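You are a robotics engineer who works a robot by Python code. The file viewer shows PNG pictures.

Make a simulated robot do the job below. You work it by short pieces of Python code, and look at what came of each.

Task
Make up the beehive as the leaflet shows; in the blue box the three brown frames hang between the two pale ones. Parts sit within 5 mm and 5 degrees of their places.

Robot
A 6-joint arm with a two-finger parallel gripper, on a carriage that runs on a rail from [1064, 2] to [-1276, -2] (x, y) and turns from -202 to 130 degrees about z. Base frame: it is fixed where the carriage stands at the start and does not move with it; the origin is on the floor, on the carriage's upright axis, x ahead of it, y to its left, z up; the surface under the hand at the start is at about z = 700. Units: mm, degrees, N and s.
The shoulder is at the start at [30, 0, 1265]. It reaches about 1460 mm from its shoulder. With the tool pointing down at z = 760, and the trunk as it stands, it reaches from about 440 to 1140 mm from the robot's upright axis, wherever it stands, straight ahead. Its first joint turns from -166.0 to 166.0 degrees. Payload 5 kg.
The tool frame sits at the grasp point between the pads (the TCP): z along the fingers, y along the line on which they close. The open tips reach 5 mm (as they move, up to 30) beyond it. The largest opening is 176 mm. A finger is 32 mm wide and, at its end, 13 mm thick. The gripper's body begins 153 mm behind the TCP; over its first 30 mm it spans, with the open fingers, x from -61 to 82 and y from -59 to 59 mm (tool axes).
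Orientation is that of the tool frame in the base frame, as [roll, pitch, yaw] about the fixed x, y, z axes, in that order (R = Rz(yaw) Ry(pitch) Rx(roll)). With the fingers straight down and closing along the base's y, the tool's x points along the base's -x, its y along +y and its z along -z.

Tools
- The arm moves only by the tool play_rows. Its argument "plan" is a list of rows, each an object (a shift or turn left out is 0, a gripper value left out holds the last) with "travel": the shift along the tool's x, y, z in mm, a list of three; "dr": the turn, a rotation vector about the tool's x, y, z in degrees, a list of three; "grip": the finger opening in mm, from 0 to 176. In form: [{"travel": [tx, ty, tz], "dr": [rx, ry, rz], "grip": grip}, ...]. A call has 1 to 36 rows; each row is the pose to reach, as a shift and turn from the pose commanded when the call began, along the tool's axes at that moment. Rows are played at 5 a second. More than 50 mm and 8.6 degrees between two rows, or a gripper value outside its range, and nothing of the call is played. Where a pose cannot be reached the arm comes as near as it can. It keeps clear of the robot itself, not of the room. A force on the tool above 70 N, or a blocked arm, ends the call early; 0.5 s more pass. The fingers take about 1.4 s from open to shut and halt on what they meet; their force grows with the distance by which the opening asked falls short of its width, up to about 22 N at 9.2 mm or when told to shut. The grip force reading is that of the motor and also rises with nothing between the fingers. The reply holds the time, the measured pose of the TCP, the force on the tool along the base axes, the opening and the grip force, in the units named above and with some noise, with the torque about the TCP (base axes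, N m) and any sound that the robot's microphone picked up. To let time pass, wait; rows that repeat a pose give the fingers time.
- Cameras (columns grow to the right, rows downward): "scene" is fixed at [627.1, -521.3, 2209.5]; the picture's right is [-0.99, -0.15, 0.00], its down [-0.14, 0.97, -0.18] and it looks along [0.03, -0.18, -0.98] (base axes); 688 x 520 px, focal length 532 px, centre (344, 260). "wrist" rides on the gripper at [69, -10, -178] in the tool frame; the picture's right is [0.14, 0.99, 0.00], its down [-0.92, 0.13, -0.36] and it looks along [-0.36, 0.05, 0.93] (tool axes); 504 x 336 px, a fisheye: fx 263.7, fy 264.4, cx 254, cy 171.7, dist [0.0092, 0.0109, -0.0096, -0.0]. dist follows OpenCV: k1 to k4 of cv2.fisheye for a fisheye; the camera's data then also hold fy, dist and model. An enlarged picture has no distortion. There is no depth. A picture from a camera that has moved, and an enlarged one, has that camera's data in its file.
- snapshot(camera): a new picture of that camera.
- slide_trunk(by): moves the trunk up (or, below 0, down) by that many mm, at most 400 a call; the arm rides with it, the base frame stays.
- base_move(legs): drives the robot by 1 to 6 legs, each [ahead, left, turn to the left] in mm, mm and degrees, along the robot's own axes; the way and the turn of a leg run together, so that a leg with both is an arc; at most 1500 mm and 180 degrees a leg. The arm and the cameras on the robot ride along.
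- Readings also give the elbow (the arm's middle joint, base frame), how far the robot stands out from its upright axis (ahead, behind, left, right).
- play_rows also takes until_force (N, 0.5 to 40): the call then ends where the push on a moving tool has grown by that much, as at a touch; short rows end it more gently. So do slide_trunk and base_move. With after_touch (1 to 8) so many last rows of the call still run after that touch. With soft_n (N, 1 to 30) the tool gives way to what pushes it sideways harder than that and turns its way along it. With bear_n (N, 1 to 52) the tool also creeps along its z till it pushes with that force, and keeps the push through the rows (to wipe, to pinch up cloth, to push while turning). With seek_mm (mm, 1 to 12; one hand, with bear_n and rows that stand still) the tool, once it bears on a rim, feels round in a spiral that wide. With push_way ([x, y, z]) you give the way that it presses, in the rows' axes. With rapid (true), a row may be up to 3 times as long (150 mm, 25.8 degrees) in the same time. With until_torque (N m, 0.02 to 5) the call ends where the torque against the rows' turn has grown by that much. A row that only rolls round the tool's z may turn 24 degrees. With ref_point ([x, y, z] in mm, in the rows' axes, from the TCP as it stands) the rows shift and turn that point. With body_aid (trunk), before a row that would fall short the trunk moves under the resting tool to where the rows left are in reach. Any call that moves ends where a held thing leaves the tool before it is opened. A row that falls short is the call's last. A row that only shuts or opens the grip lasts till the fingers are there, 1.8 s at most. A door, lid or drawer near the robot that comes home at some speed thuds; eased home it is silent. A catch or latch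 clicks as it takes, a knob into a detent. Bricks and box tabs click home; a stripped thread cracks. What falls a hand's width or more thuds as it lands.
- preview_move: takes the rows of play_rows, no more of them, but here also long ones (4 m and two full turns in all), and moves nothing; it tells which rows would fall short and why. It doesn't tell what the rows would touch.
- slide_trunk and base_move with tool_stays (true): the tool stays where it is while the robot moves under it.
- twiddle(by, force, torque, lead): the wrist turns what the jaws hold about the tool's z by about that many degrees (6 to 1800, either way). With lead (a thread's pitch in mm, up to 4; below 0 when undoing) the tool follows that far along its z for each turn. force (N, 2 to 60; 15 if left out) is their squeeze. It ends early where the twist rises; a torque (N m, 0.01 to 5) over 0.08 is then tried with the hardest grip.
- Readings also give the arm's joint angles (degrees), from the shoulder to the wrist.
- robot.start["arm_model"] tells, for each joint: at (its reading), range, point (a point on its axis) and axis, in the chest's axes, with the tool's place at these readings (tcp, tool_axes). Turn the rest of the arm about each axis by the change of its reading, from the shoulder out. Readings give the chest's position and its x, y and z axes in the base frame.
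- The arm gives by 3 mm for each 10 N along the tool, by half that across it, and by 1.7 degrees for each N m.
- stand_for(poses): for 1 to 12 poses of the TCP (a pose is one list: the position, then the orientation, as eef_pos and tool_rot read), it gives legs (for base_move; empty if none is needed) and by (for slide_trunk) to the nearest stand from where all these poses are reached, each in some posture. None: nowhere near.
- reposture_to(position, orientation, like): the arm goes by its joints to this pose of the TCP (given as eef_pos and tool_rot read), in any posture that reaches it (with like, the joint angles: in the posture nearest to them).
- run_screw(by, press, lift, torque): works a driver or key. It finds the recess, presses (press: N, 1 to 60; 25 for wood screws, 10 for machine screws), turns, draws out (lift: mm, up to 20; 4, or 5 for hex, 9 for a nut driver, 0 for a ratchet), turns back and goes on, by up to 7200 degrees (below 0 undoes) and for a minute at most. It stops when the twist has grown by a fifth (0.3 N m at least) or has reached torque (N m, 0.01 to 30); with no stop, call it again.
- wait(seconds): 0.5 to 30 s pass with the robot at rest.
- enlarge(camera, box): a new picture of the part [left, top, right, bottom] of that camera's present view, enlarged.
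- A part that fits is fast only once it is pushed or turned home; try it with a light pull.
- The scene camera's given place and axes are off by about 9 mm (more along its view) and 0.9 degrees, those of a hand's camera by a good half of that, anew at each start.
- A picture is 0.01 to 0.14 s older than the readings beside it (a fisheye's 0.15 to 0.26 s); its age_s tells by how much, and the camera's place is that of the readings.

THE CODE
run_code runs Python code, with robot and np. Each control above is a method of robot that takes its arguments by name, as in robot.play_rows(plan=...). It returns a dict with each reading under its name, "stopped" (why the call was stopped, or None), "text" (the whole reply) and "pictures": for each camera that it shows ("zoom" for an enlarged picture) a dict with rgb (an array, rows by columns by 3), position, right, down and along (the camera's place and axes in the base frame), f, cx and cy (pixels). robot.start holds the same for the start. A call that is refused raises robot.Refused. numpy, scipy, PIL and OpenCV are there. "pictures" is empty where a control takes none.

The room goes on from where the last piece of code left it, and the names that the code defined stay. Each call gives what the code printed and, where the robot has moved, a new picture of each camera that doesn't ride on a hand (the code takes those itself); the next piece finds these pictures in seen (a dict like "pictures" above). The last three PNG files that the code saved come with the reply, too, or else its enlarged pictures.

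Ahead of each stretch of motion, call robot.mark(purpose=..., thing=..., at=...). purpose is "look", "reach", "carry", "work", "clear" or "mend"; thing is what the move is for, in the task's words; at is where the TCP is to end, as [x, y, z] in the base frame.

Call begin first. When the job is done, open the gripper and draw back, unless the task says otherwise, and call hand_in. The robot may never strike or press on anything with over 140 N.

Request:
begin()

```text
The code runs in /workdir/runs/start0.
time: 0.0
eef_pos: [86.4, -651.9, 1044.6]
tool_rot: [180.0, 0.0, 179.9]
wrist_force: [0.0, 1.1, 0.4]
ft_torque: [-0.01, 0.03, 0.0]
grip_width: 176.2
grasp_force: 0.1
joint angles: [85.1, 34.3, 0.0, 119.0, 0.0, 26.7, -85.1]
elbow: [66.2, -401.2, 1780.6]
trunk travel left (down, up): [-232.0, 118.0]
robot x, y, heading: [-0.3, -1.7, 0.1]
stands out: [1294.0, 1506.0, 338.0, 772.0]
chest position: [0.2, 0.8, 1265.5]
chest axes: [[1.0, 0.0, 0.0], [0.0, 1.0, 0.0], [0.0, 0.0, 1.0]]
at 0 s; pictures: scene
```

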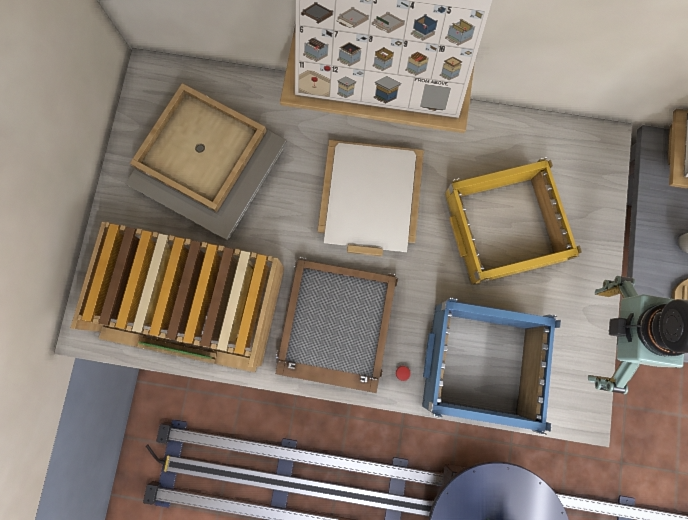

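```python
import numpy as np, cv2
from PIL import Image
print(robot.start.keys())
print(robot.start['text'])
print(robot.start['arm_model'])
p=robot.start['pictures']
for k,v in p.items(): print(k,{a:b for a,b in v.items() if a!='rgb'})
r=robot.enlarge(camera='scene',box=[285,0,495,130])
print(r['text'])
z=r['pictures']['zoom']; print(z['rgb'].shape,{a:b for a,b in z.items() if a!='rgb'})
Image.fromarray(z['rgb']).save('leaf.png')
r=robot.snapshot(camera='wrist'); w=r['pictures']['wrist']; print({a:b for a,b in w.items() if a!='rgb'})
Image.fromarray(w['rgb']).save('w.png')
```

```text
dict_keys(['stopped', 'text', 'time', 'eef_pos', 'tool_rot', 'wrist_force', 'ft_torque', 'grip_width', 'grasp_force', 'joint angles', 'elbow', 'trunk travel left (down, up)', 'robot x, y, heading', 'stands out', 'chest position', 'chest axes', 'pictures', 'arm_model'])
time: 0.0
eef_pos: [86.4, -651.9, 1044.6]
tool_rot: [180.0, 0.0, 179.9]
wrist_force: [0.0, 1.1, 0.4]
ft_torque: [-0.01, 0.03, 0.0]
grip_width: 176.2
grasp_force: 0.1
joint angles: [85.1, 34.3, 0.0, 119.0, 0.0, 26.7, -85.1]
elbow: [66.2, -401.2, 1780.6]
trunk travel left (down, up): [-232.0, 118.0]
robot x, y, heading: [-0.3, -1.7, 0.1]
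stands out: [1294.0, 1506.0, 338.0, 772.0]
chest position: [0.2, 0.8, 1265.5]
chest axes: [[1.0, 0.0, 0.0], [0.0, 1.0, 0.0], [0.0, 0.0, 1.0]]
{'at': [85.07, 34.26, 0.0, 118.99, -0.01, 26.74, -85.07], 'range': [[-164.0, 164.0], [-84.0, 118.0], [0.0, 0.0], [2.0, 147.0], [-164.0, 164.0], [-115.0, 115.0], [-172.0, 172.0]], 'point': [[30.0, 0.0, -178.0], [30.0, 0.0, 0.0], [39.4, -109.3, 161.1], [64.6, -401.4, 511.6], [73.9, -508.9, 397.4], [86.2, -652.4, 111.7], [86.2, -652.4, 41.7]], 'axis': [[0.0, 0.0, -1.0], [0.9963, 0.0859, 0.0], [0.0, 0.0, 0.0], [0.9963, 0.0859, 0.0], [0.0387, -0.4484, -0.893], [0.9963, 0.0861, -0.0001], [-0.0001, -0.0001, -1.0]], 'slides': [False, False, False, False, False, False, False], 'tcp': [86.2, -652.4, -221.3], 'tool_axes': [[-1.0, -0.0001, 0.0001], [-0.0001, 1.0, -0.0001], [-0.0001, -0.0001, -1.0]]}
scene {'position': array([ 627.1, -521.3, 2209.5]), 'right': array([-0.9893, -0.1457,  0.    ]), 'down': array([-0.1433,  0.9725, -0.1835]), 'along': array([ 0.0267, -0.1816, -0.983 ]), 'f': 531.9, 'cx': 344.0, 'cy': 260.0, 'age_s': 0.045}
wrist {'position': array([  17.3, -662.6, 1222. ]), 'right': array([-1.389e-01,  9.903e-01,  3.000e-04]), 'down': array([0.9231, 0.1293, 0.3622]), 'along': array([ 0.3586,  0.0506, -0.9321]), 'f': 263.7, 'cx': 254.0, 'cy': 171.7, 'fy': 264.4, 'dist': array([ 0.0092,  0.0109, -0.0096, -0.    ]), 'model': 'fisheye', 'age_s': 0.193}
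3.28 times; it has an f, cx and cy of its own
(520, 688, 3) {'position': array([ 627.1, -521.3, 2209.5]), 'right': array([-0.9893, -0.1457,  0.    ]), 'down': array([-0.1433,  0.9725, -0.1835]), 'along': array([ 0.0267, -0.1816, -0.983 ]), 'f': 1742.6, 'cx': 193.3, 'cy': 851.8, 'age_s': 0.045}
{'position': array([  17.3, -662.6, 1222. ]), 'right': array([-1.389e-01,  9.903e-01,  3.000e-04]), 'down': array([0.9231, 0.1293, 0.3622]), 'along': array([ 0.3586,  0.0506, -0.9321]), 'f': 263.7, 'cx': 254.0, 'cy': 171.7, 'fy': 264.4, 'dist': array([ 0.0092,  0.0109, -0.0096, -0.    ]), 'model': 'fisheye', 'age_s': 0.193}
at 0 s; pictures: leaf.png, w.png
```

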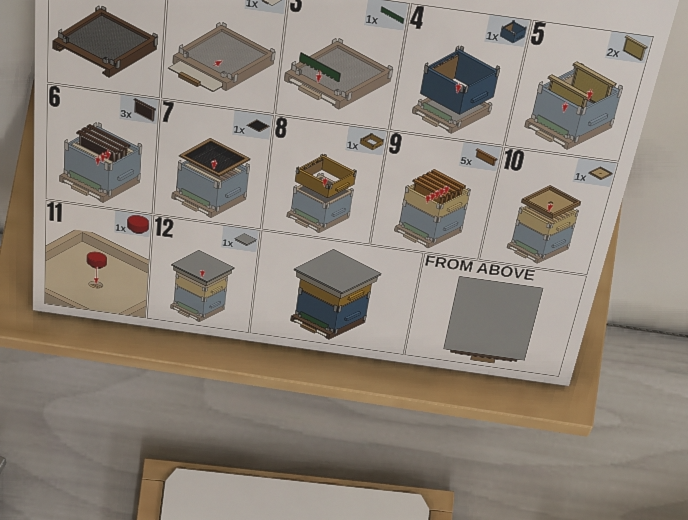

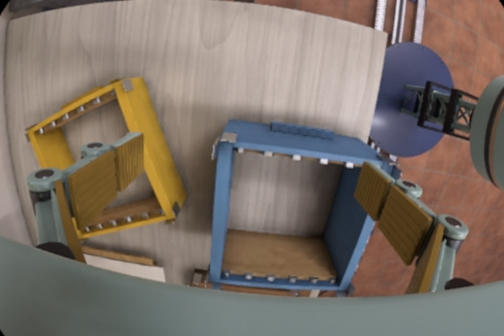

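```python
def zoom(box,name,cam='scene'):
    r=robot.enlarge(camera=cam,box=box)
    z=r['pictures']['zoom']
    Image.fromarray(z['rgb']).save(name)
    return z
z1=zoom([295,0,405,70],'l1.png')
z2=zoom([385,0,495,80],'l2.png')
z3=zoom([290,50,400,115],'l3.png')
```

```text
at 0 s; pictures: l1.png, l2.png, l3.png
```

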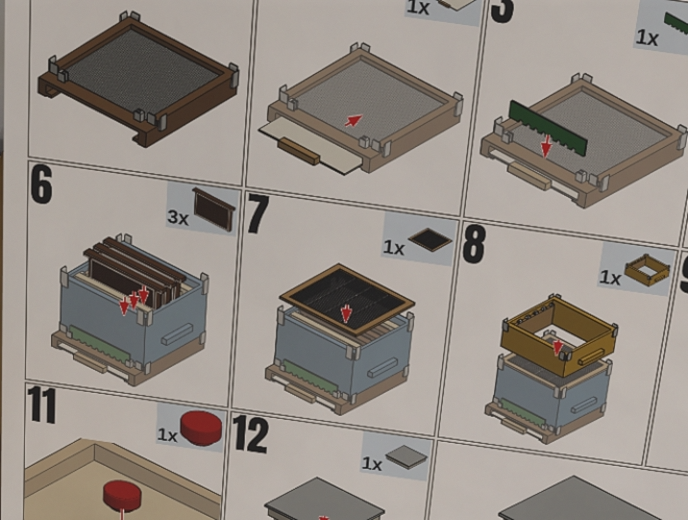

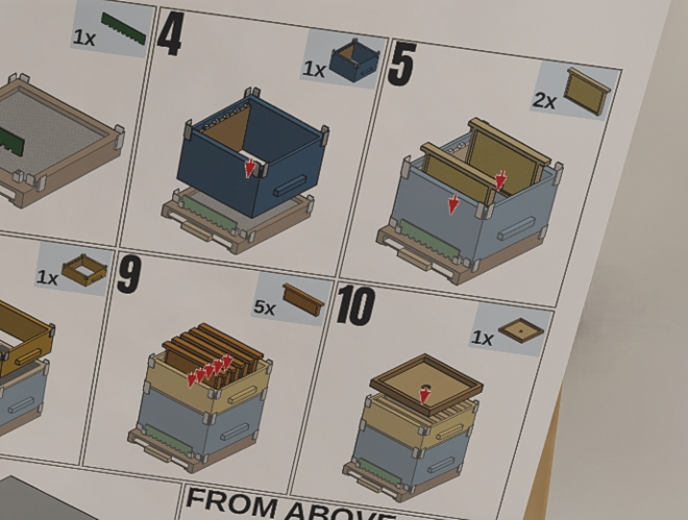

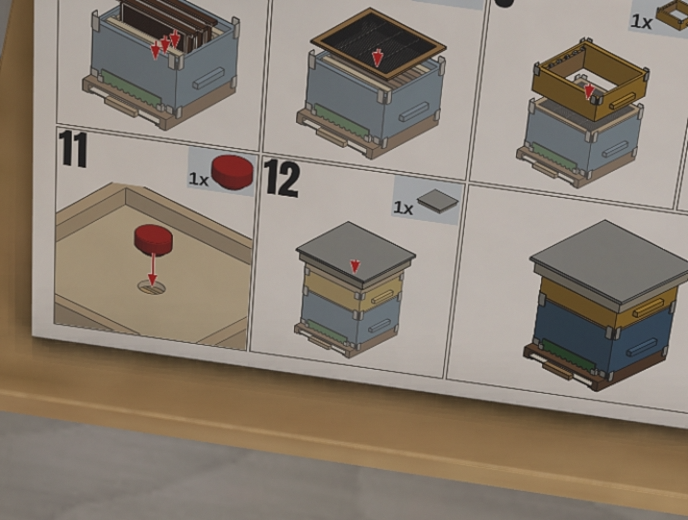

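```python
za=zoom([265,245,425,405],'a.png')
zb=zoom([60,205,295,385],'b.png')
zc=zoom([115,70,305,250],'c.png')
```

```text
at 0 s; pictures: a.png, b.png, c.png
```

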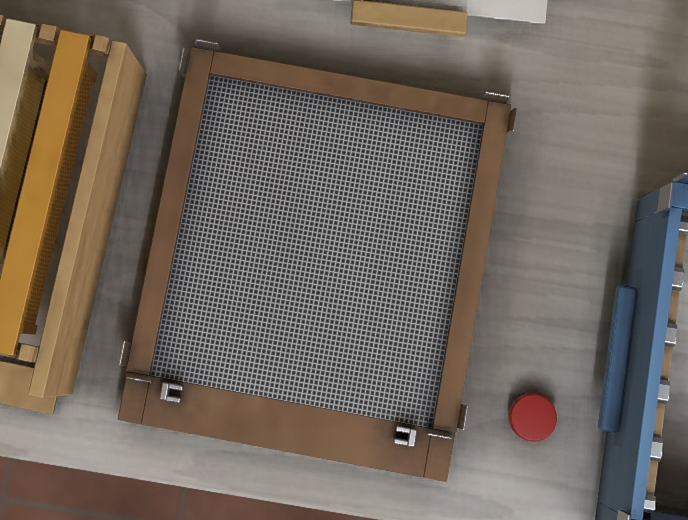

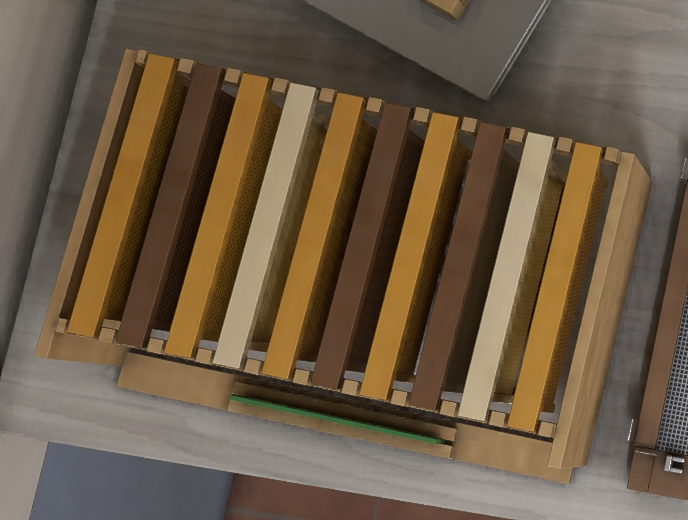

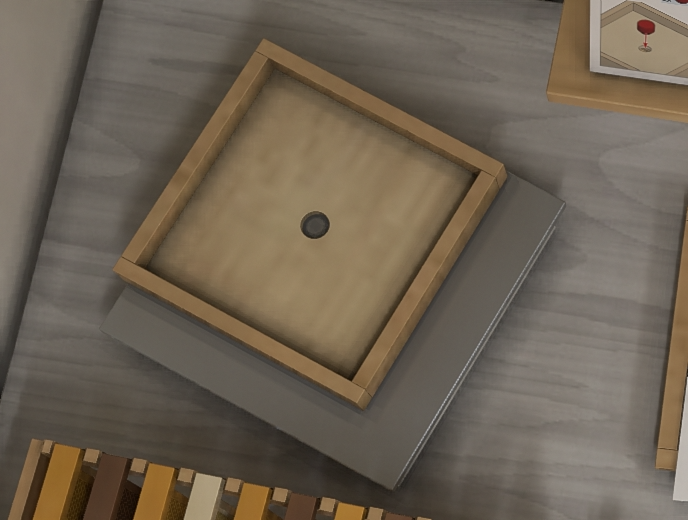

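```python
zd=zoom([300,125,440,270],'d.png')
ze=zoom([405,285,585,445],'e.png')
zf=zoom([430,145,600,295],'f.png')
```

```text
at 0 s; pictures: d.png, e.png, f.png
```

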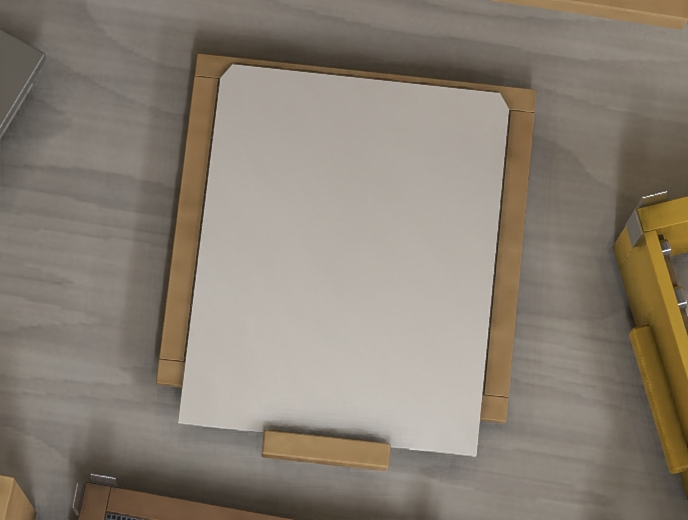

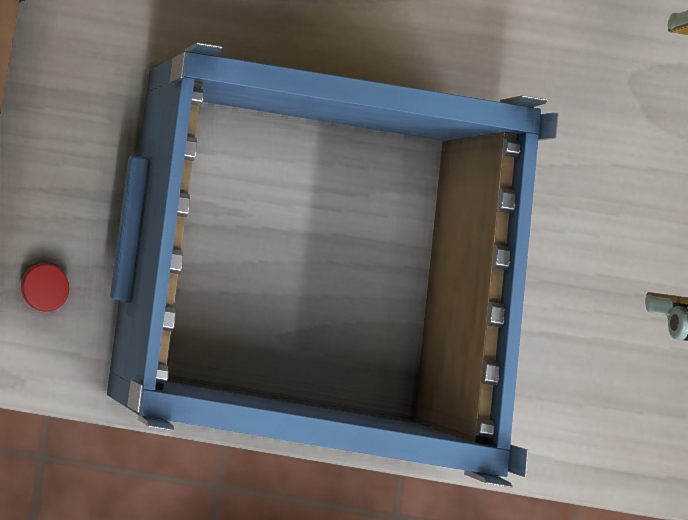

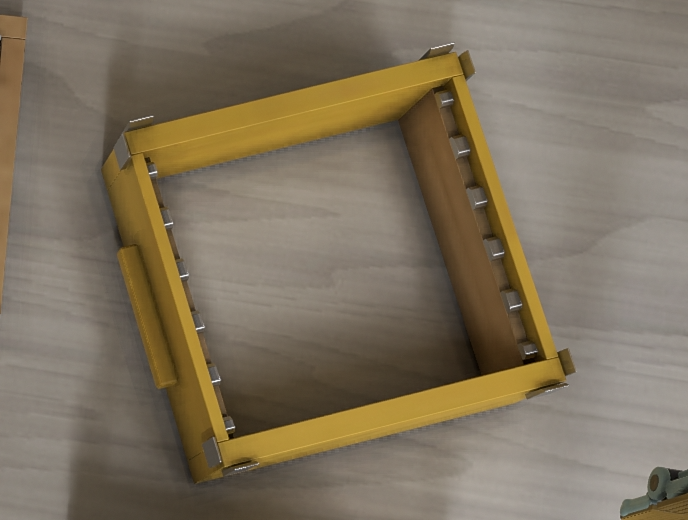

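```python
zg=zoom([268,340,398,400],'a.png')
zh=zoom([125,315,240,385],'b.png')
zi=zoom([298,0,378,40],'c.png')
```

```text
at 0 s; pictures: a.png, b.png, c.png
```

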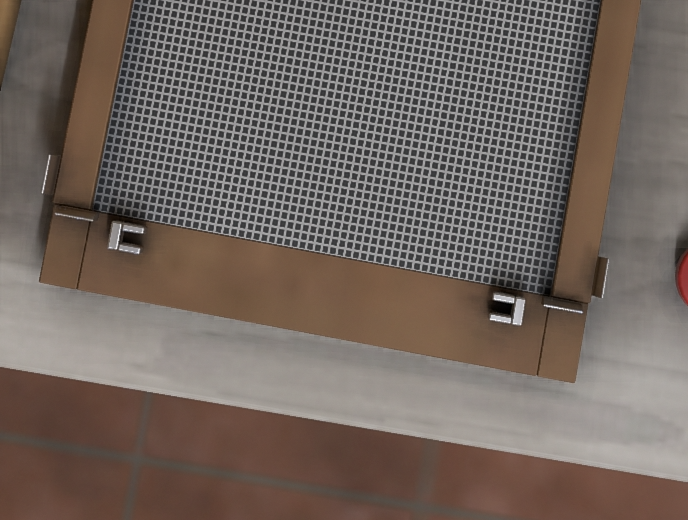

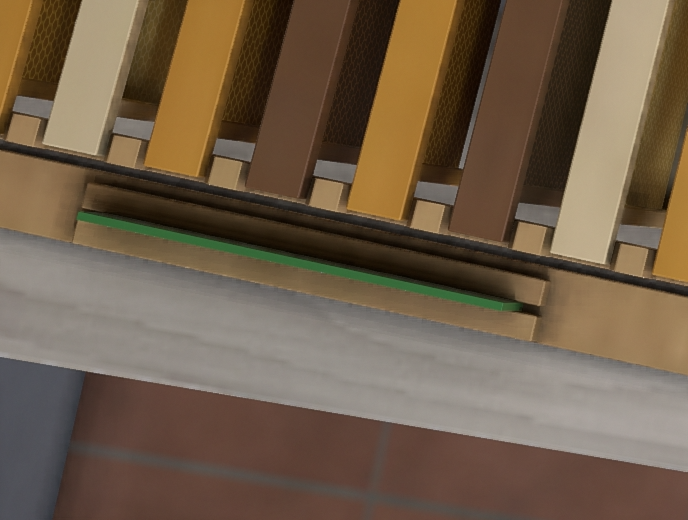

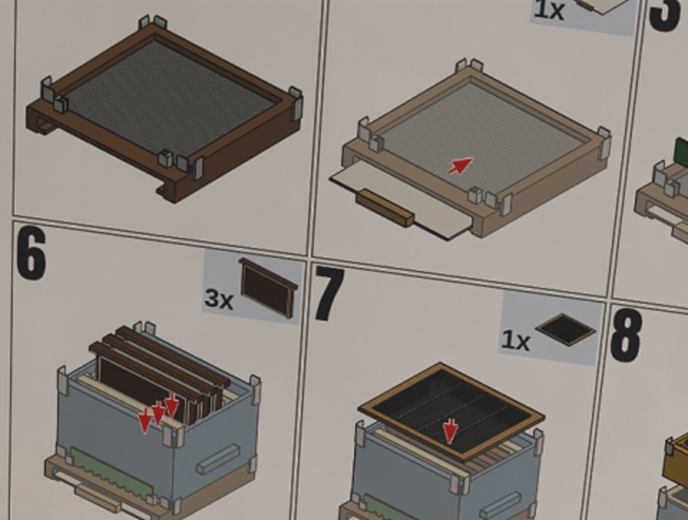

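```python
from scipy.spatial.transform import Rotation as Rot
np.set_printoptions(precision=1,suppress=True,linewidth=150)
def ray(c,u,v):
    if c.get('model')=='fisheye':
        K=np.array([[c['f'],0,c['cx']],[0,c['fy'],c['cy']],[0,0,1.]])
        n=cv2.fisheye.undistortPoints(np.array([[[u,v]]],float),K,np.array(c['dist'],float))[0,0]
    else:
        n=np.array([(u-c['cx'])/c['f'],(v-c['cy'])/c.get('fy',c['f'])])
    d=n[0]*np.array(c['right'])+n[1]*np.array(c['down'])+np.array(c['along'])
    return d/np.linalg.norm(d)
def onz(c,u,v,z):
    d=ray(c,u,v); p=np.array(c['position']); return p+d*(z-p[2])/d[2]
def proj(c,P):
    P=np.atleast_2d(P)-np.array(c['position'])
    X=np.stack([P@np.array(c['right']),P@np.array(c['down']),P@np.array(c['along'])],1)
    if c.get('model')=='fisheye':
        r=np.hypot(X[:,0],X[:,1]); th=np.arctan2(r,X[:,2]); k=c['dist']
        td=th*(1+k[0]*th**2+k[1]*th**4+k[2]*th**6+k[3]*th**8)
        s=td/np.maximum(r,1e-9)
        return np.stack([c['cx']+c['f']*X[:,0]*s,c['cy']+c['fy']*X[:,1]*s],1)
    return np.stack([c['cx']+c['f']*X[:,0]/X[:,2],c['cy']+c.get('fy',c['f'])*X[:,1]/X[:,2]],1)
S=robot.start['pictures']['scene']; W0=w
print('table corners',[onz(S,*q,700) for q in [(131,47),(633,124),(609,445),(55,353)]])
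print('floor',[onz(za,*q,745) for q in [(192,47),(510,101),(447,481),(119,419)]])
print('tray',[onz(zd,*q,715) for q in [(220,64),(510,93),(477,457),(179,423),(263,432),(389,444),(388,470),(262,457)]])
print('excl',[onz(zd,*q,712) for q in [(197,54),(535,89),(507,422),(157,384)]])
print('blue top',[onz(ze,*q,880) for q in [(184,52),(541,108),(507,477),(140,416)]])
print('blue bot',[onz(ze,*q,700) for q in [(150,69),(108,395),(442,141),(414,420)]])
print('yel top',[onz(zf,*q,810) for q in [(126,130),(458,54),(566,381),(222,467)]])
print('yel bot',[onz(zf,*q,700) for q in [(102,166),(194,484),(399,121)]])
print('crown',[onz(zc,*q,790) for q in [(263,39),(507,167),(366,409),(113,268)]])
print('roof',[onz(zc,*q,750) for q in [(566,204),(394,490),(101,328)]])
print('plug',onz(za,533,417,720))
print('rack',[onz(zb,*q,880) for q in [(149,54),(175,57),(95,337),(69,332),(577,142),(603,147),(534,432),(508,428)]])
print('green',[onz(zh,*q,760) for q in [(79,215),(508,305)]])
print(proj(S,[[86.4,-651.9-88,1044.6],[86.4,-651.9+88,1044.6]]))
zj=zoom([575,265,688,405],'a.png')
zk=zoom([440,370,688,520],'b.png')
print(proj(zj,[[86.4,-651.9-88,1044.6],[86.4,-651.9+88,1044.6]]))
```

```text
table corners [array([ 1424.2, -1372.2,   700. ]), array([ -137.6, -1342.8,   700. ]), array([-117. , -400.1,  700. ]), array([1428.9, -420.8,  700. ])]
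floor [array([ 794. , -774.7,  745. ]), array([ 516.8, -768. ,  745. ]), array([ 527.6, -446.4,  745. ]), array([ 803.2, -456.3,  745. ])]
tray [array([  744.8, -1145.1,   715. ]), array([  503.2, -1154.9,   715. ]), array([ 492.1, -845.5,  715. ]), array([ 731.9, -838.3,  715. ]), array([ 664.2, -840.8,  715. ]), array([ 563.1, -845.8,  715. ]), array([ 561. , -824.7,  715. ]), array([ 662. , -820.5,  715. ])]
excl [array([  765.3, -1152.3,   712. ]), array([  482.9, -1162.7,   712. ]), array([ 471.5, -878.2,  712. ]), array([ 754.6, -868.2,  712. ])]
blue top [array([ 395.6, -700.7,  880. ]), array([ 120. , -697.8,  880. ]), array([ 124.9, -422.7,  880. ]), array([ 397.8, -426.4,  880. ])]
blue bot [array([ 392. , -705.8,  700. ]), array([ 395.5, -426.6,  700. ]), array([ 134.2, -680.6,  700. ]), array([ 137.9, -444. ,  700. ])]
yel top [array([  402.4, -1037.8,   810. ]), array([  146.6, -1139.8,   810. ]), array([  43.6, -885.5,  810. ]), array([ 300.2, -779.7,  810. ])]
yel bot [array([  401.5, -1043.5,   700. ]), array([ 296. , -782.6,  700. ]), array([  154.2, -1120.5,   700. ])]
crown [array([ 1205.3, -1229.3,   790. ]), array([  939.9, -1130.1,   790. ]), array([1030.8, -867.3,  790. ]), array([1301.1, -971. ,  790. ])]
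roof [array([  883. , -1116.7,   750. ]), array([ 999.8, -800.8,  750. ]), array([1318.2, -920.5,  750. ])]
plug [ 461.2 -507.7  720. ]
rack [array([1273.3, -773.2,  880. ]), array([1249.8, -773.9,  880. ]), array([1262.7, -520.9,  880. ]), array([1285.8, -521.8,  880. ]), array([ 881.8, -750. ,  880. ]), array([ 858.4, -749. ,  880. ]), array([ 874. , -496.6,  880. ]), array([ 896.5, -496.7,  880. ])]
green [array([1182.1, -484.7,  760. ]), array([ 983.3, -473.7,  760. ])]
[[601.6 295.7]
 [596.8 376.7]]
[[367.1 114.2]
 [349.4 415. ]]
at 0 s; pictures: a.png, b.png
```

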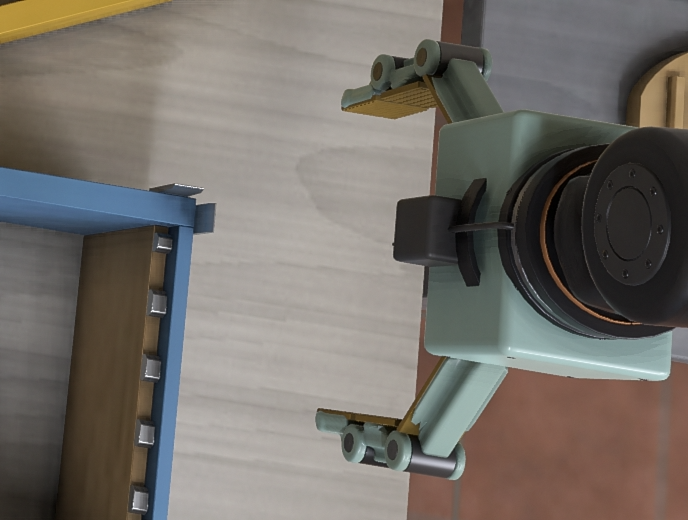

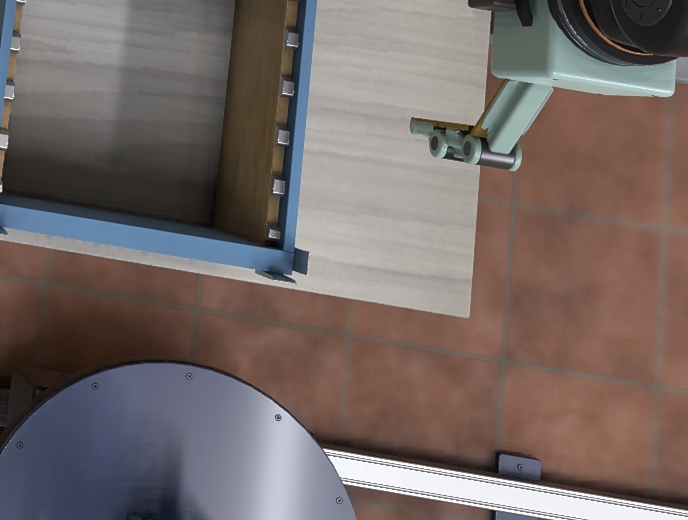

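```python
wa=zoom([20,110,180,270],'a.png','wrist')
wb=zoom([190,100,410,300],'b.png','wrist')
wc=zoom([330,140,490,290],'c.png','wrist')
for q in (wa,wb,wc): print({a:b for a,b in q.items() if a!='rgb'},q['rgb'].shape)
```

```text
{'position': array([  17.3, -662.6, 1222. ]), 'right': array([-0.1,  1. ,  0. ]), 'down': array([0.9, 0.1, 0.4]), 'along': array([ 0.4,  0.1, -0.9]), 'f': 500.0, 'cx': 648.1, 'cy': 197.5, 'age_s': 0.193} (504, 504, 3)
{'position': array([  17.3, -662.6, 1222. ]), 'right': array([-0.1,  1. ,  0. ]), 'down': array([0.9, 0.1, 0.4]), 'along': array([ 0.4,  0.1, -0.9]), 'f': 502.5, 'cx': 134.7, 'cy': 179.7, 'age_s': 0.193} (504, 504, 3)
{'position': array([  17.3, -662.6, 1222. ]), 'right': array([-0.1,  1. ,  0. ]), 'down': array([0.9, 0.1, 0.4]), 'along': array([ 0.4,  0.1, -0.9]), 'f': 472.8, 'cx': -141.0, 'cy': 129.7, 'age_s': 0.193} (504, 504, 3)
at 0 s; pictures: a.png, b.png, c.png
```

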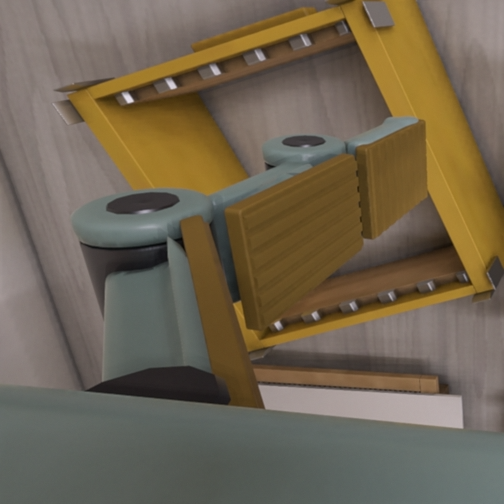

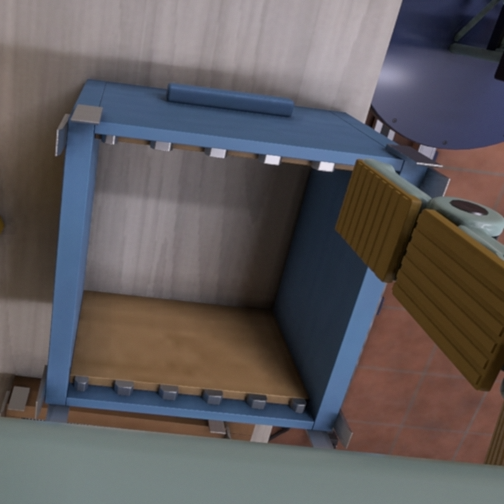

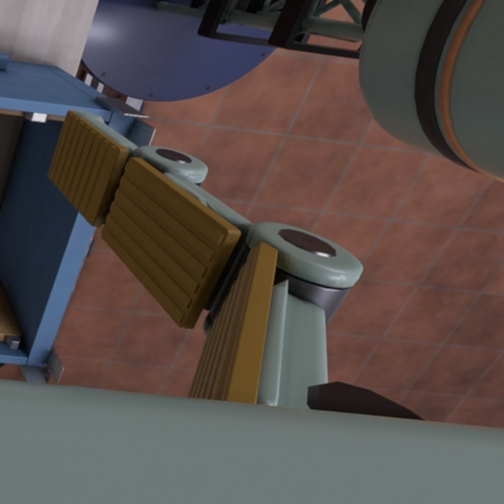

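```python
_=zoom([360,68,460,115],'a.png')
_=zoom([200,120,300,245],'b.png')
_=zoom([235,240,310,380],'c.png')
```

```text
at 0 s; pictures: a.png, b.png, c.png
```

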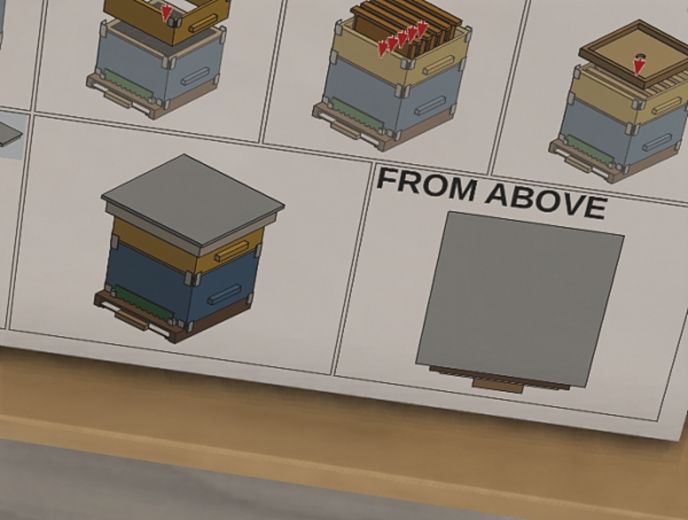

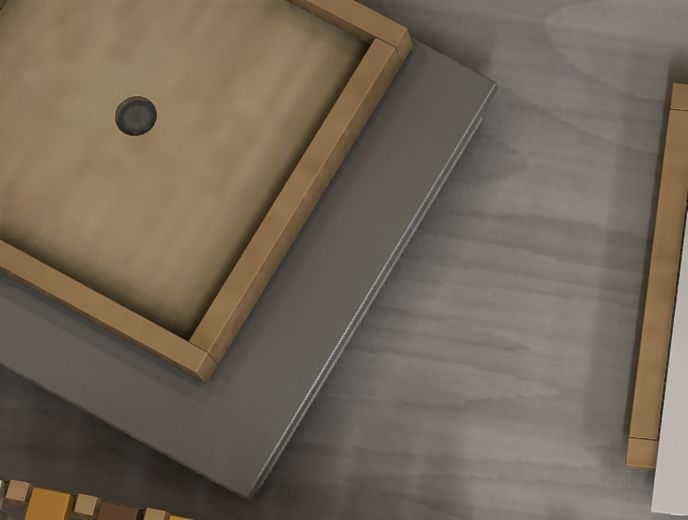

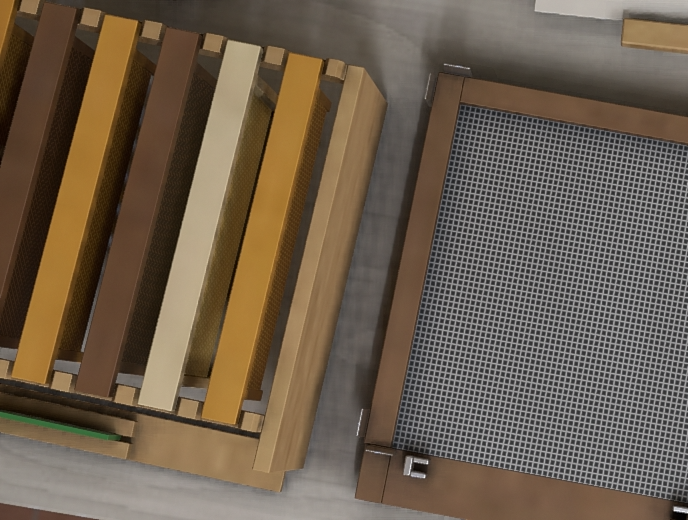

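```python
def Rm(rpy): return Rot.from_euler('xyz',rpy,degrees=True).as_matrix()
def rpy(R): return Rot.from_matrix(R).as_euler('xyz',degrees=True)
P0=np.array(robot.start['eef_pos']); R0=Rm(robot.start['tool_rot'])
def ontool(c,u,v,y,P=P0,R=R0):
    d=R.T@ray(c,u,v); o=R.T@(np.array(c['position'])-P)
    return o+d*(y-o[1])/d[1]
for q in [(426,121),(427,208),(369,152),(370,238),(356,155),(362,245),(243,209),(257,329)]: print(ontool(wa,*q,-88))
for q in [(68,111),(47,172),(118,160),(91,226),(133,155),(101,230),(228,232),(184,326)]: print(ontool(wc,*q,88))
print(R0.T@(np.array(W0['position'])-P0), R0.T@W0['right'],R0.T@W0['down'],R0.T@W0['along'])
for i in range(3):
    r=robot.snapshot(camera='wrist'); print(r.keys()); print(r['text']); print(r['pictures']['wrist']['position'],r['pictures']['wrist']['along']*1000)
```

```text
[ 16.2 -88.    9.2]
[-19.4 -88.    8.5]
[ 16.  -88.  -32.3]
[-11.7 -88.  -34.8]
[ 17.1 -88.  -39.3]
[-11.8 -88.  -39.6]
[ 18.1 -88.  -82. ]
[-10.6 -88.  -83.6]
[16.  88.  15.9]
[-14.3  88.   17.3]
[ 13.2  88.  -28.2]
[-14.6  88.  -27. ]
[ 18.   88.  -34.7]
[-12.3  88.  -33.1]
[ 17.1  88.  -78.4]
[-12.   88.  -79.2]
[  69.1  -10.8 -177.4] [ 0.1  1.  -0. ] [-0.9  0.1 -0.4] [-0.4  0.1  0.9]
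dict_keys(['stopped', 'text', 'taken', 'pictures'])
taken
[  17.3 -662.6 1222. ] [ 358.6   50.6 -932.1]
dict_keys(['stopped', 'text', 'taken', 'pictures'])
taken
[  17.3 -662.6 1222. ] [ 358.6   50.6 -932.1]
dict_keys(['stopped', 'text', 'taken', 'pictures'])
taken
[  17.3 -662.6 1222. ] [ 358.6   50.6 -932.1]
at 0 s; pictures: none, as the robot has not moved
```

```python
import pickle
from scipy.spatial.transform import Slerp
class St: pass
st=St(); st.P=P0.copy(); st.R=Rm([180,0,180]); st.g=176.; st.r=robot.start
def meas(r=None):
    r=r or st.r
    return np.array(r['eef_pos'],float),Rm(r['tool_rot'])
def sync():
    st.P,st.R=meas()
def Rz(a): return Rot.from_euler('z',a,degrees=True).as_matrix()
def Rx(a): return Rot.from_euler('x',a,degrees=True).as_matrix()
def Ry(a): return Rot.from_euler('y',a,degrees=True).as_matrix()
RD=Rm([180,0,180])
def down(a): return Rz(a)@RD      # a=0: closing along base y, camera on the -x side
def ang(Ra,Rb): return np.degrees(Rot.from_matrix(Ra.T@Rb).magnitude())
def path(wps,v=46,w=8.0,acc=16,blend=40,vend=None):
    # wps: list of (P,R or None,grip or None[,vmax]); rounded corners, eased speed
    Ps=[st.P];Rs=[st.R];Gs=[st.g];Vs=[v]
    for q in wps:
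        Ps.append(np.array(q[0],float)); Rs.append(Rs[-1] if len(q)<2 or q[1] is None else q[1]); Gs.append(Gs[-1] if len(q)<3 or q[2] is None else q[2]); Vs.append(q[3] if len(q)>3 else v)
    L=[max(np.linalg.norm(Ps[i+1]-Ps[i]),ang(Rs[i],Rs[i+1])*46/w,1e-3) for i in range(len(wps))]
    s=np.concatenate([[0],np.cumsum(L)]); sl=Slerp(s,Rot.from_matrix(np.array(Rs))); Pa=np.array(Ps)
    def lin(t): return np.array([np.interp(t,s,Pa[:,k]) for k in range(3)])
    def at(t):
        for i in range(1,len(s)-1):
            b=min(blend,L[i-1]*0.5,L[i]*0.5)
            if abs(t-s[i])<b:
                u=(t-s[i]+b)/(2*b); return (1-u)**2*lin(s[i]-b)+2*u*(1-u)*Pa[i]+u*u*lin(s[i]+b)
        return lin(t)
    N=max(int(s[-1]*2),20); ts=np.linspace(0,s[-1],N+1); ds=ts[1]
    vm=np.array([Vs[min(np.searchsorted(s,t,side='right'),len(s)-1)] for t in ts],float)
    vm[0]=min(vm[0],acc*0.4); vm[-1]=min(vm[-1],acc*0.3 if vend is None else vend)
    for i in range(1,N+1): vm[i]=min(vm[i],np.sqrt(vm[i-1]**2+2*acc*ds))
    for i in range(N-1,-1,-1): vm[i]=min(vm[i],np.sqrt(vm[i+1]**2+2*acc*ds))
    T=np.concatenate([[0],np.cumsum(ds*2/(vm[1:]+vm[:-1]))]); n=max(int(np.ceil(T[-1])),1)
    tt=np.interp(np.linspace(0,T[-1],n+1)[1:],T,ts); tt=np.minimum(tt,s[-1])
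    return [(at(t),sl(t).as_matrix(),float(np.interp(t,s,Gs))) for t in tt]
def torows(ps):
    rows=[]
    for P,R,g in ps:
        rows.append({'travel':[float(x) for x in st.R.T@(P-st.P)],'dr':[float(x) for x in Rot.from_matrix(st.R.T@R).as_rotvec(degrees=True)],'grip':float(g)})
    return rows
def show(r):
    P,R=meas(r)
    print('t',r['time'],'stop:',r['stopped'],'| P',P,'rpy',r['tool_rot'],'| F',r['wrist_force'],'T',r['ft_torque'],'| g',r['grip_width'],r['grasp_force'])
    print('   meas-cmd',P-st.P,np.round(Rot.from_matrix(R@st.R.T).as_rotvec(degrees=True),2),'J',r['joint angles'])
    for l in r['text'].split('\n'):
        if l.split(':')[0] not in ('time','eef_pos','tool_rot','wrist_force','ft_torque','grip_width','grasp_force','joint angles','elbow','trunk travel left (down, up)','robot x, y, heading','stands out','chest position','chest axes'): print('   >',l)
def play(ps,**kw):
    while ps:
        ch,ps=ps[:36],ps[36:]
        r=robot.play_rows(plan=torows(ch),**kw); st.r=r; st.g=ch[-1][2]
        if r['stopped']:
            show(r); sync(); return r
        st.P,st.R=ch[-1][0].copy(),ch[-1][1].copy()
    show(r); return r
def go(wps,v=46,acc=16,blend=40,w=8.0,**kw): return play(path(wps,v=v,acc=acc,blend=blend,w=w),**kw)
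def prev(wps,**kw):
    ps=path(wps,**kw); k=max(1,int(np.ceil(len(ps)/36))); ps=ps[::-1][::k][::-1]
    r=robot.preview_move(plan=torows(ps)); print(r['text']); return r
def grip(g,n=1): return play([(st.P.copy(),st.R.copy(),g)]*n)
def mark(p,t,at): robot.mark(purpose=p,thing=t,at=[float(x) for x in at])
PICS={}
def snap(name,cam='wrist',box=None,save=True):
    if box is None: c=robot.snapshot(camera=cam)['pictures'][cam]
    else: c=robot.enlarge(camera=cam,box=[int(x) for x in box])['pictures']['zoom']
    c=dict(c); c['cam']=cam; c['P'],c['R']=meas(); PICS[name]=c
    if save: Image.fromarray(c['rgb']).save(name+'.png')
    return c
for n,c in dict(za=za,zb=zb,zc=zc,zd=zd,ze=ze,zf=zf,zg=zg,zh=zh,zj=zj,S=S).items(): c=dict(c);c['cam']='scene';PICS[n]=c
for n,c in dict(wa=wa,wb=wb,wc=wc,W0=W0).items(): c=dict(c);c['cam']='wrist';c['P']=P0;c['R']=R0;PICS[n]=c
# more stills from the start pose for calibration
snap('s0_blue',box=[200,105,310,215],save=False); snap('s0_blue2',box=[190,200,360,300],save=False); snap('s0_yel',box=[20,65,190,245],save=False)
wp=[([590,-260,900],down(0),50)]
prev(wp)
mark('look','slot in the hive floor for the white tray',wp[-1][0])
r=go(wp); print(r['pictures'].keys()); print(r['text'])
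c=snap('v1')
```

```text
every row is in reach
t 4.5 stop: None | P [ 590.  -261.6  897.8] rpy [179.9, 0.1, 179.8] | F [0.1, 0.9, -0.1] T [0.03, -0.03, -0.01] | g 49.9 0.0
   meas-cmd [ 0.  -1.6 -2.2] [ 0.1 -0.1 -0.2] J [25.1, 45.5, 0.0, 125.0, 0.7, 9.5, -25.6]
   > joints allow a turn about the tool's z of: [200.0, -150.0]
dict_keys([])
time: 4.5
eef_pos: [590.0, -261.6, 897.8]
tool_rot: [179.9, 0.1, 179.8]
wrist_force: [0.1, 0.9, -0.1]
ft_torque: [0.03, -0.03, -0.01]
grip_width: 49.9
grasp_force: 0.0
joint angles: [25.1, 45.5, 0.0, 125.0, 0.7, 9.5, -25.6]
elbow: [478.1, -210.2, 1690.1]
joints allow a turn about the tool's z of: [200.0, -150.0]
trunk travel left (down, up): [-232.0, 118.0]
robot x, y, heading: [-0.3, -1.7, 0.1]
stands out: [1294.0, 1506.0, 338.0, 324.0]
chest position: [0.2, 0.8, 1265.5]
chest axes: [[1.0, 0.0, 0.0], [0.0, 1.0, 0.0], [0.0, 0.0, 1.0]]
at 4 s; pictures: scene, v1.png
```

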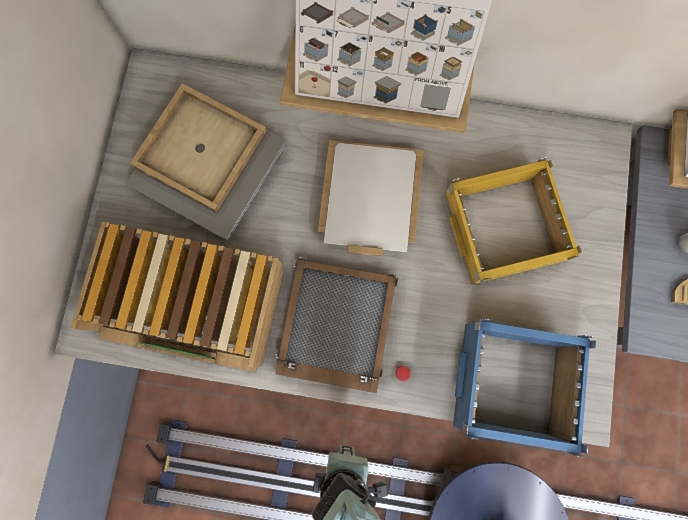

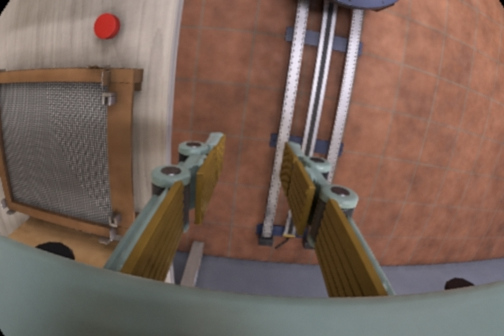

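```python
c=snap('ze2','scene',[435,305,615,465])
a=snap('v1a',box=[70,50,170,130]); b=snap('v1b',box=[70,180,170,260])
S1=robot.snapshot(camera='scene')['pictures']['scene']
d=np.abs(cv2.GaussianBlur(S1['rgb'].astype(float),(0,0),1)-cv2.GaussianBlur(S['rgb'].astype(float),(0,0),1)).max(2)
for n,b_ in dict(yel=[445,155,585,285],floor=[275,255,400,395],tray=[318,138,425,255],rack=[72,220,282,372],roof=[128,83,288,238],plug=[392,363,414,383]).items():
    print(n,(d[b_[1]:b_[3],b_[0]:b_[2]]>25).mean())
```

```text
yel 0.030274725274725276
floor 0.22845714285714286
tray 0.12437095614665708
rack 0.0
roof 0.0
plug 0.0022727272727272726
at 4 s; pictures: ze2.png, v1a.png, v1b.png
```

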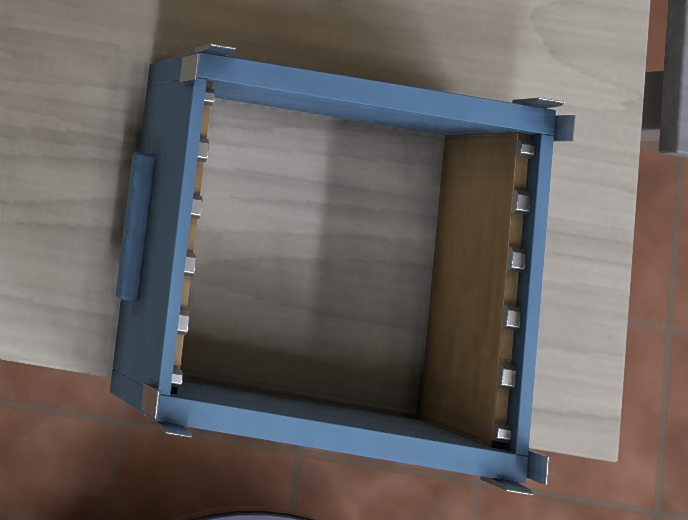

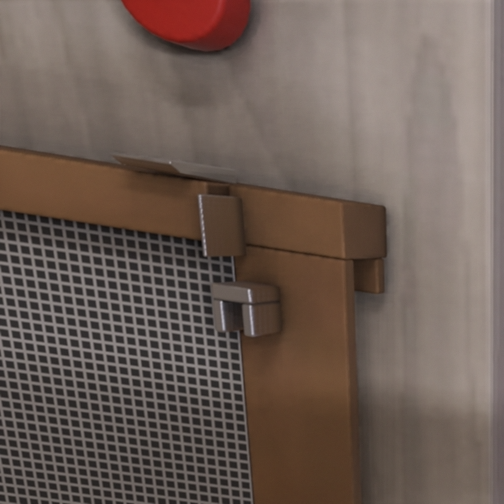

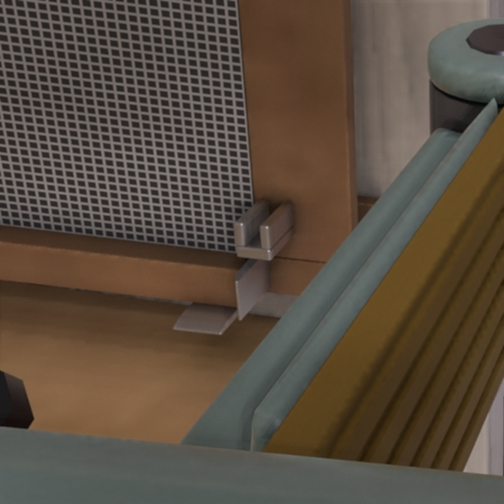

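```python
za2=snap('za2','scene',[265,245,425,405],save=False); zd2=snap('zd2','scene',[300,125,440,270],save=False); zf2=snap('zf2','scene',[430,145,600,295],save=False)
for a_,b_ in ((za,za2),(zd,zd2),(zf,zf2)):
    g1=cv2.cvtColor(a_['rgb'],cv2.COLOR_RGB2GRAY).astype(np.float32); g2=cv2.cvtColor(b_['rgb'],cv2.COLOR_RGB2GRAY).astype(np.float32)
    print(cv2.phaseCorrelate(g1,g2))
Image.fromarray(za2['rgb']).save('a.png')
snap('v1c',box=[105,55,160,110]); snap('v1d',box=[80,0,135,55])
print({a:b for a,b in PICS['v1c'].items() if a!='rgb'})
```

```text
((-0.016916642731303, -0.001624381641590844), 0.7214003438517881)
((-6.754173074341452e-05, 0.014809712979342748), 0.919303370817208)
((0.008637002581679099, 0.021189736523126612), 0.8090872313260051)
{'position': array([ 519.7, -272.1, 1077.6]), 'right': array([-0.1,  1. ,  0. ]), 'down': array([0.9, 0.1, 0.4]), 'along': array([ 0.4,  0.1, -0.9]), 'f': 1667.9, 'cx': 1135.4, 'cy': 902.1, 'age_s': 0.171, 'cam': 'wrist', 'P': array([ 590. , -261.6,  897.8]), 'R': array([[-1.,  0.,  0.],
       [ 0.,  1.,  0.],
       [-0.,  0., -1.]])}
at 4 s; pictures: a.png, v1c.png, v1d.png
```

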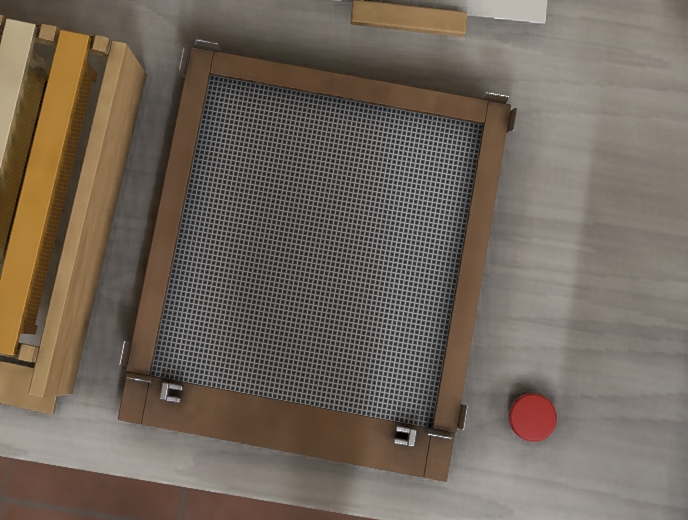

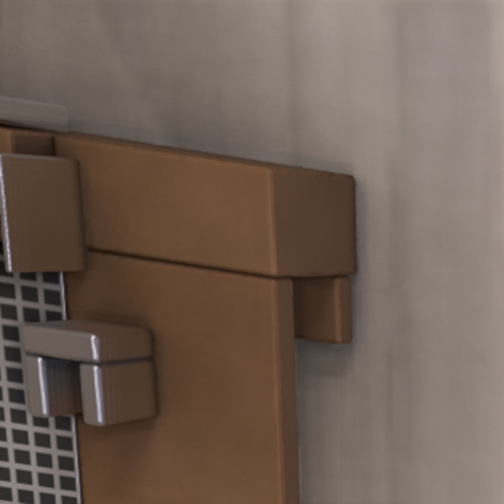

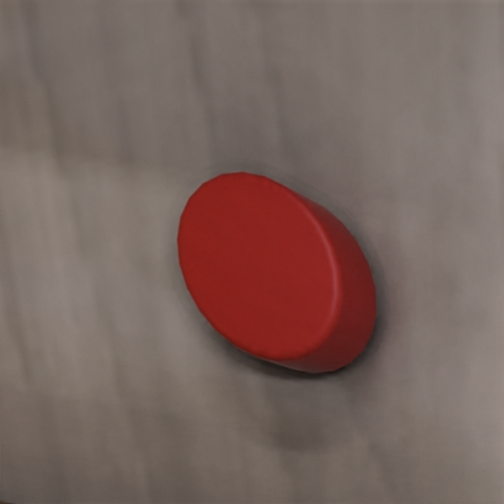

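```python
snap('v1e',box=[0,55,70,125],save=False); snap('v1f',box=[0,170,70,240],save=False); snap('v1g',box=[85,200,140,255],save=False); snap('v1h',box=[85,55,140,110],save=False)
c=PICS['v1c']
B=onz(c,355,176,700); print(B, onz(c,356,272,700))
def ony(c,u,v,y):
    d=ray(c,u,v); p=np.array(c['position']); return p+d*(y-p[1])/d[1]
for q in [(271,167),(277,277),(356,272),(334,278),(337,342),(349,278),(352,342),(276,279),(292,279)]: print(q,ony(c,*q,B[1]))
wp=[([610,-830,830],down(-2),50)]
prev(wp)
mark('reach','handle of the white tray',wp[-1][0])
r=go(wp)
c=snap('v2')
```

```text
[ 527.9 -434.   700. ] [ 546.8 -434.4  700. ]
(271, 167) [ 527.7 -434.   736.2]
(277, 277) [ 547.2 -434.   735.9]
(356, 272) [ 546.7 -434.   700.9]
(334, 278) [ 547.8 -434.   711.4]
(337, 342) [ 560.4 -434.   711.1]
(349, 278) [ 547.9 -434.   704.4]
(352, 342) [ 560.7 -434.   703.9]
(276, 279) [ 547.6 -434.   736.3]
(292, 279) [ 547.7 -434.   729.8]
every row is in reach
t 7.9 stop: None | P [ 608.1 -831.9  829.2] rpy [179.5, -0.2, 178.1] | F [0.9, 0.6, -1.5] T [0.03, -0.01, 0.0] | g 49.9 0.1
   meas-cmd [-1.9 -1.9 -0.8] [0.5 0.2 0.1] J [55.2, 71.0, 0.0, 59.5, 0.3, 50.1, -53.6]
   > joints allow a turn about the tool's z of: [220.0, -120.0]
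at 8 s; pictures: scene, v2.png
```

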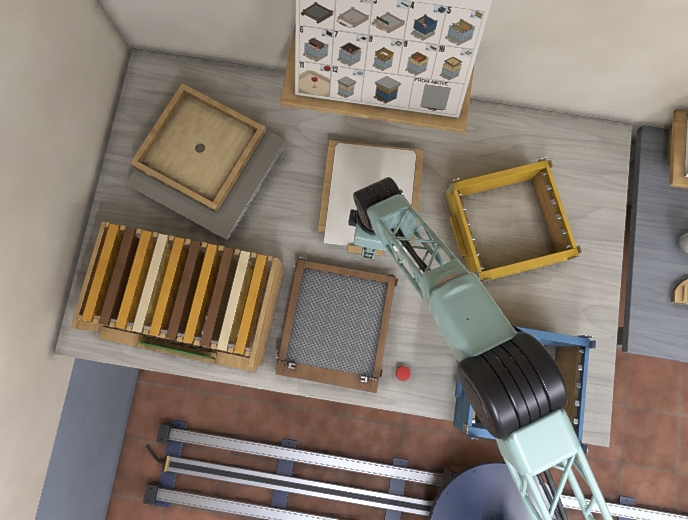

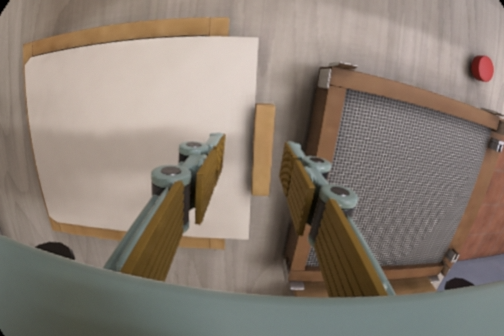

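```python
snap('v2a',box=[205,90,315,200]); snap('v2b',box=[195,0,275,80]); snap('v2c',box=[300,45,380,125])
snap('v2d',box=[5,20,85,100],save=False); snap('v2e',box=[20,180,100,260],save=False); snap('v2f',box=[195,195,275,275],save=False)
snap('v2g',box=[265,235,335,305],save=False); snap('v2h',box=[434,40,504,170],save=False); snap('v2i',box=[410,225,480,295],save=False)
```

```text
at 8 s; pictures: v2a.png, v2b.png, v2c.png
```

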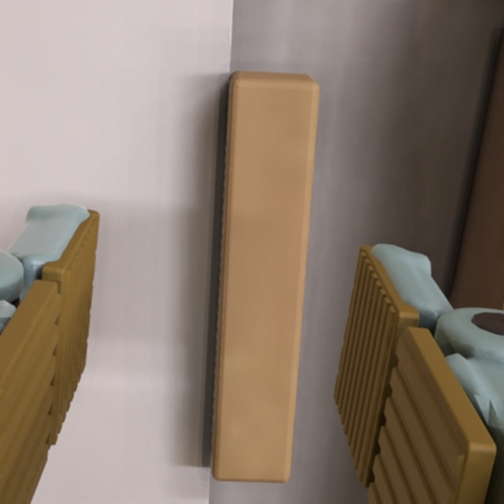

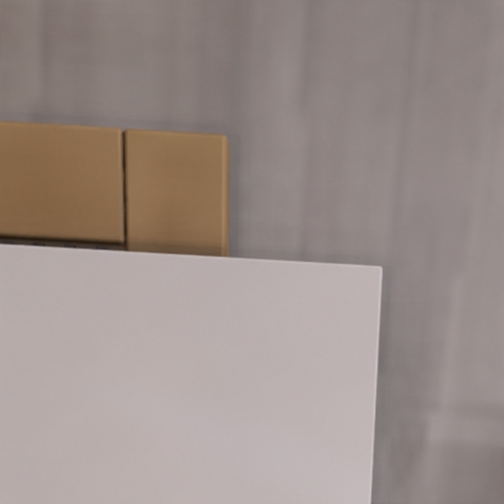

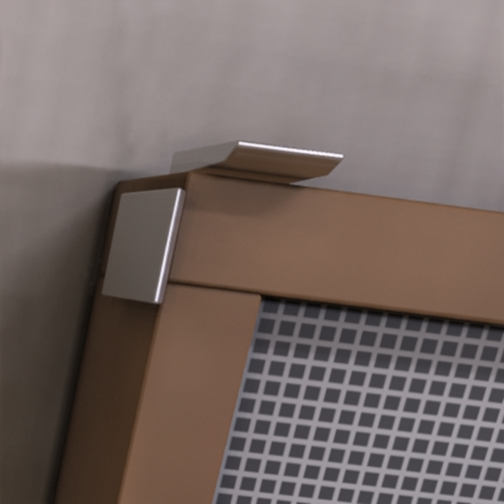

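```python
def tile(names,out,n=2):
    ims=[PICS[k]['rgb'] for k in names]; H=max(i.shape[0] for i in ims); Wd=max(i.shape[1] for i in ims)
    rows=int(np.ceil(len(ims)/n)); T=np.zeros((H*rows,Wd*n,3),np.uint8)
    for k,i in enumerate(ims): T[(k//n)*H:(k//n)*H+i.shape[0],(k%n)*Wd:(k%n)*Wd+i.shape[1]]=i
    Image.fromarray(T).save(out)
tile(['v2d','v2e','v2f','v2g'],'a.png'); tile(['v2h','v2i'],'b.png'); tile(['v1e','v1f','v1g','v1h'],'c.png')
```

```text
at 8 s; pictures: a.png, b.png, c.png
```

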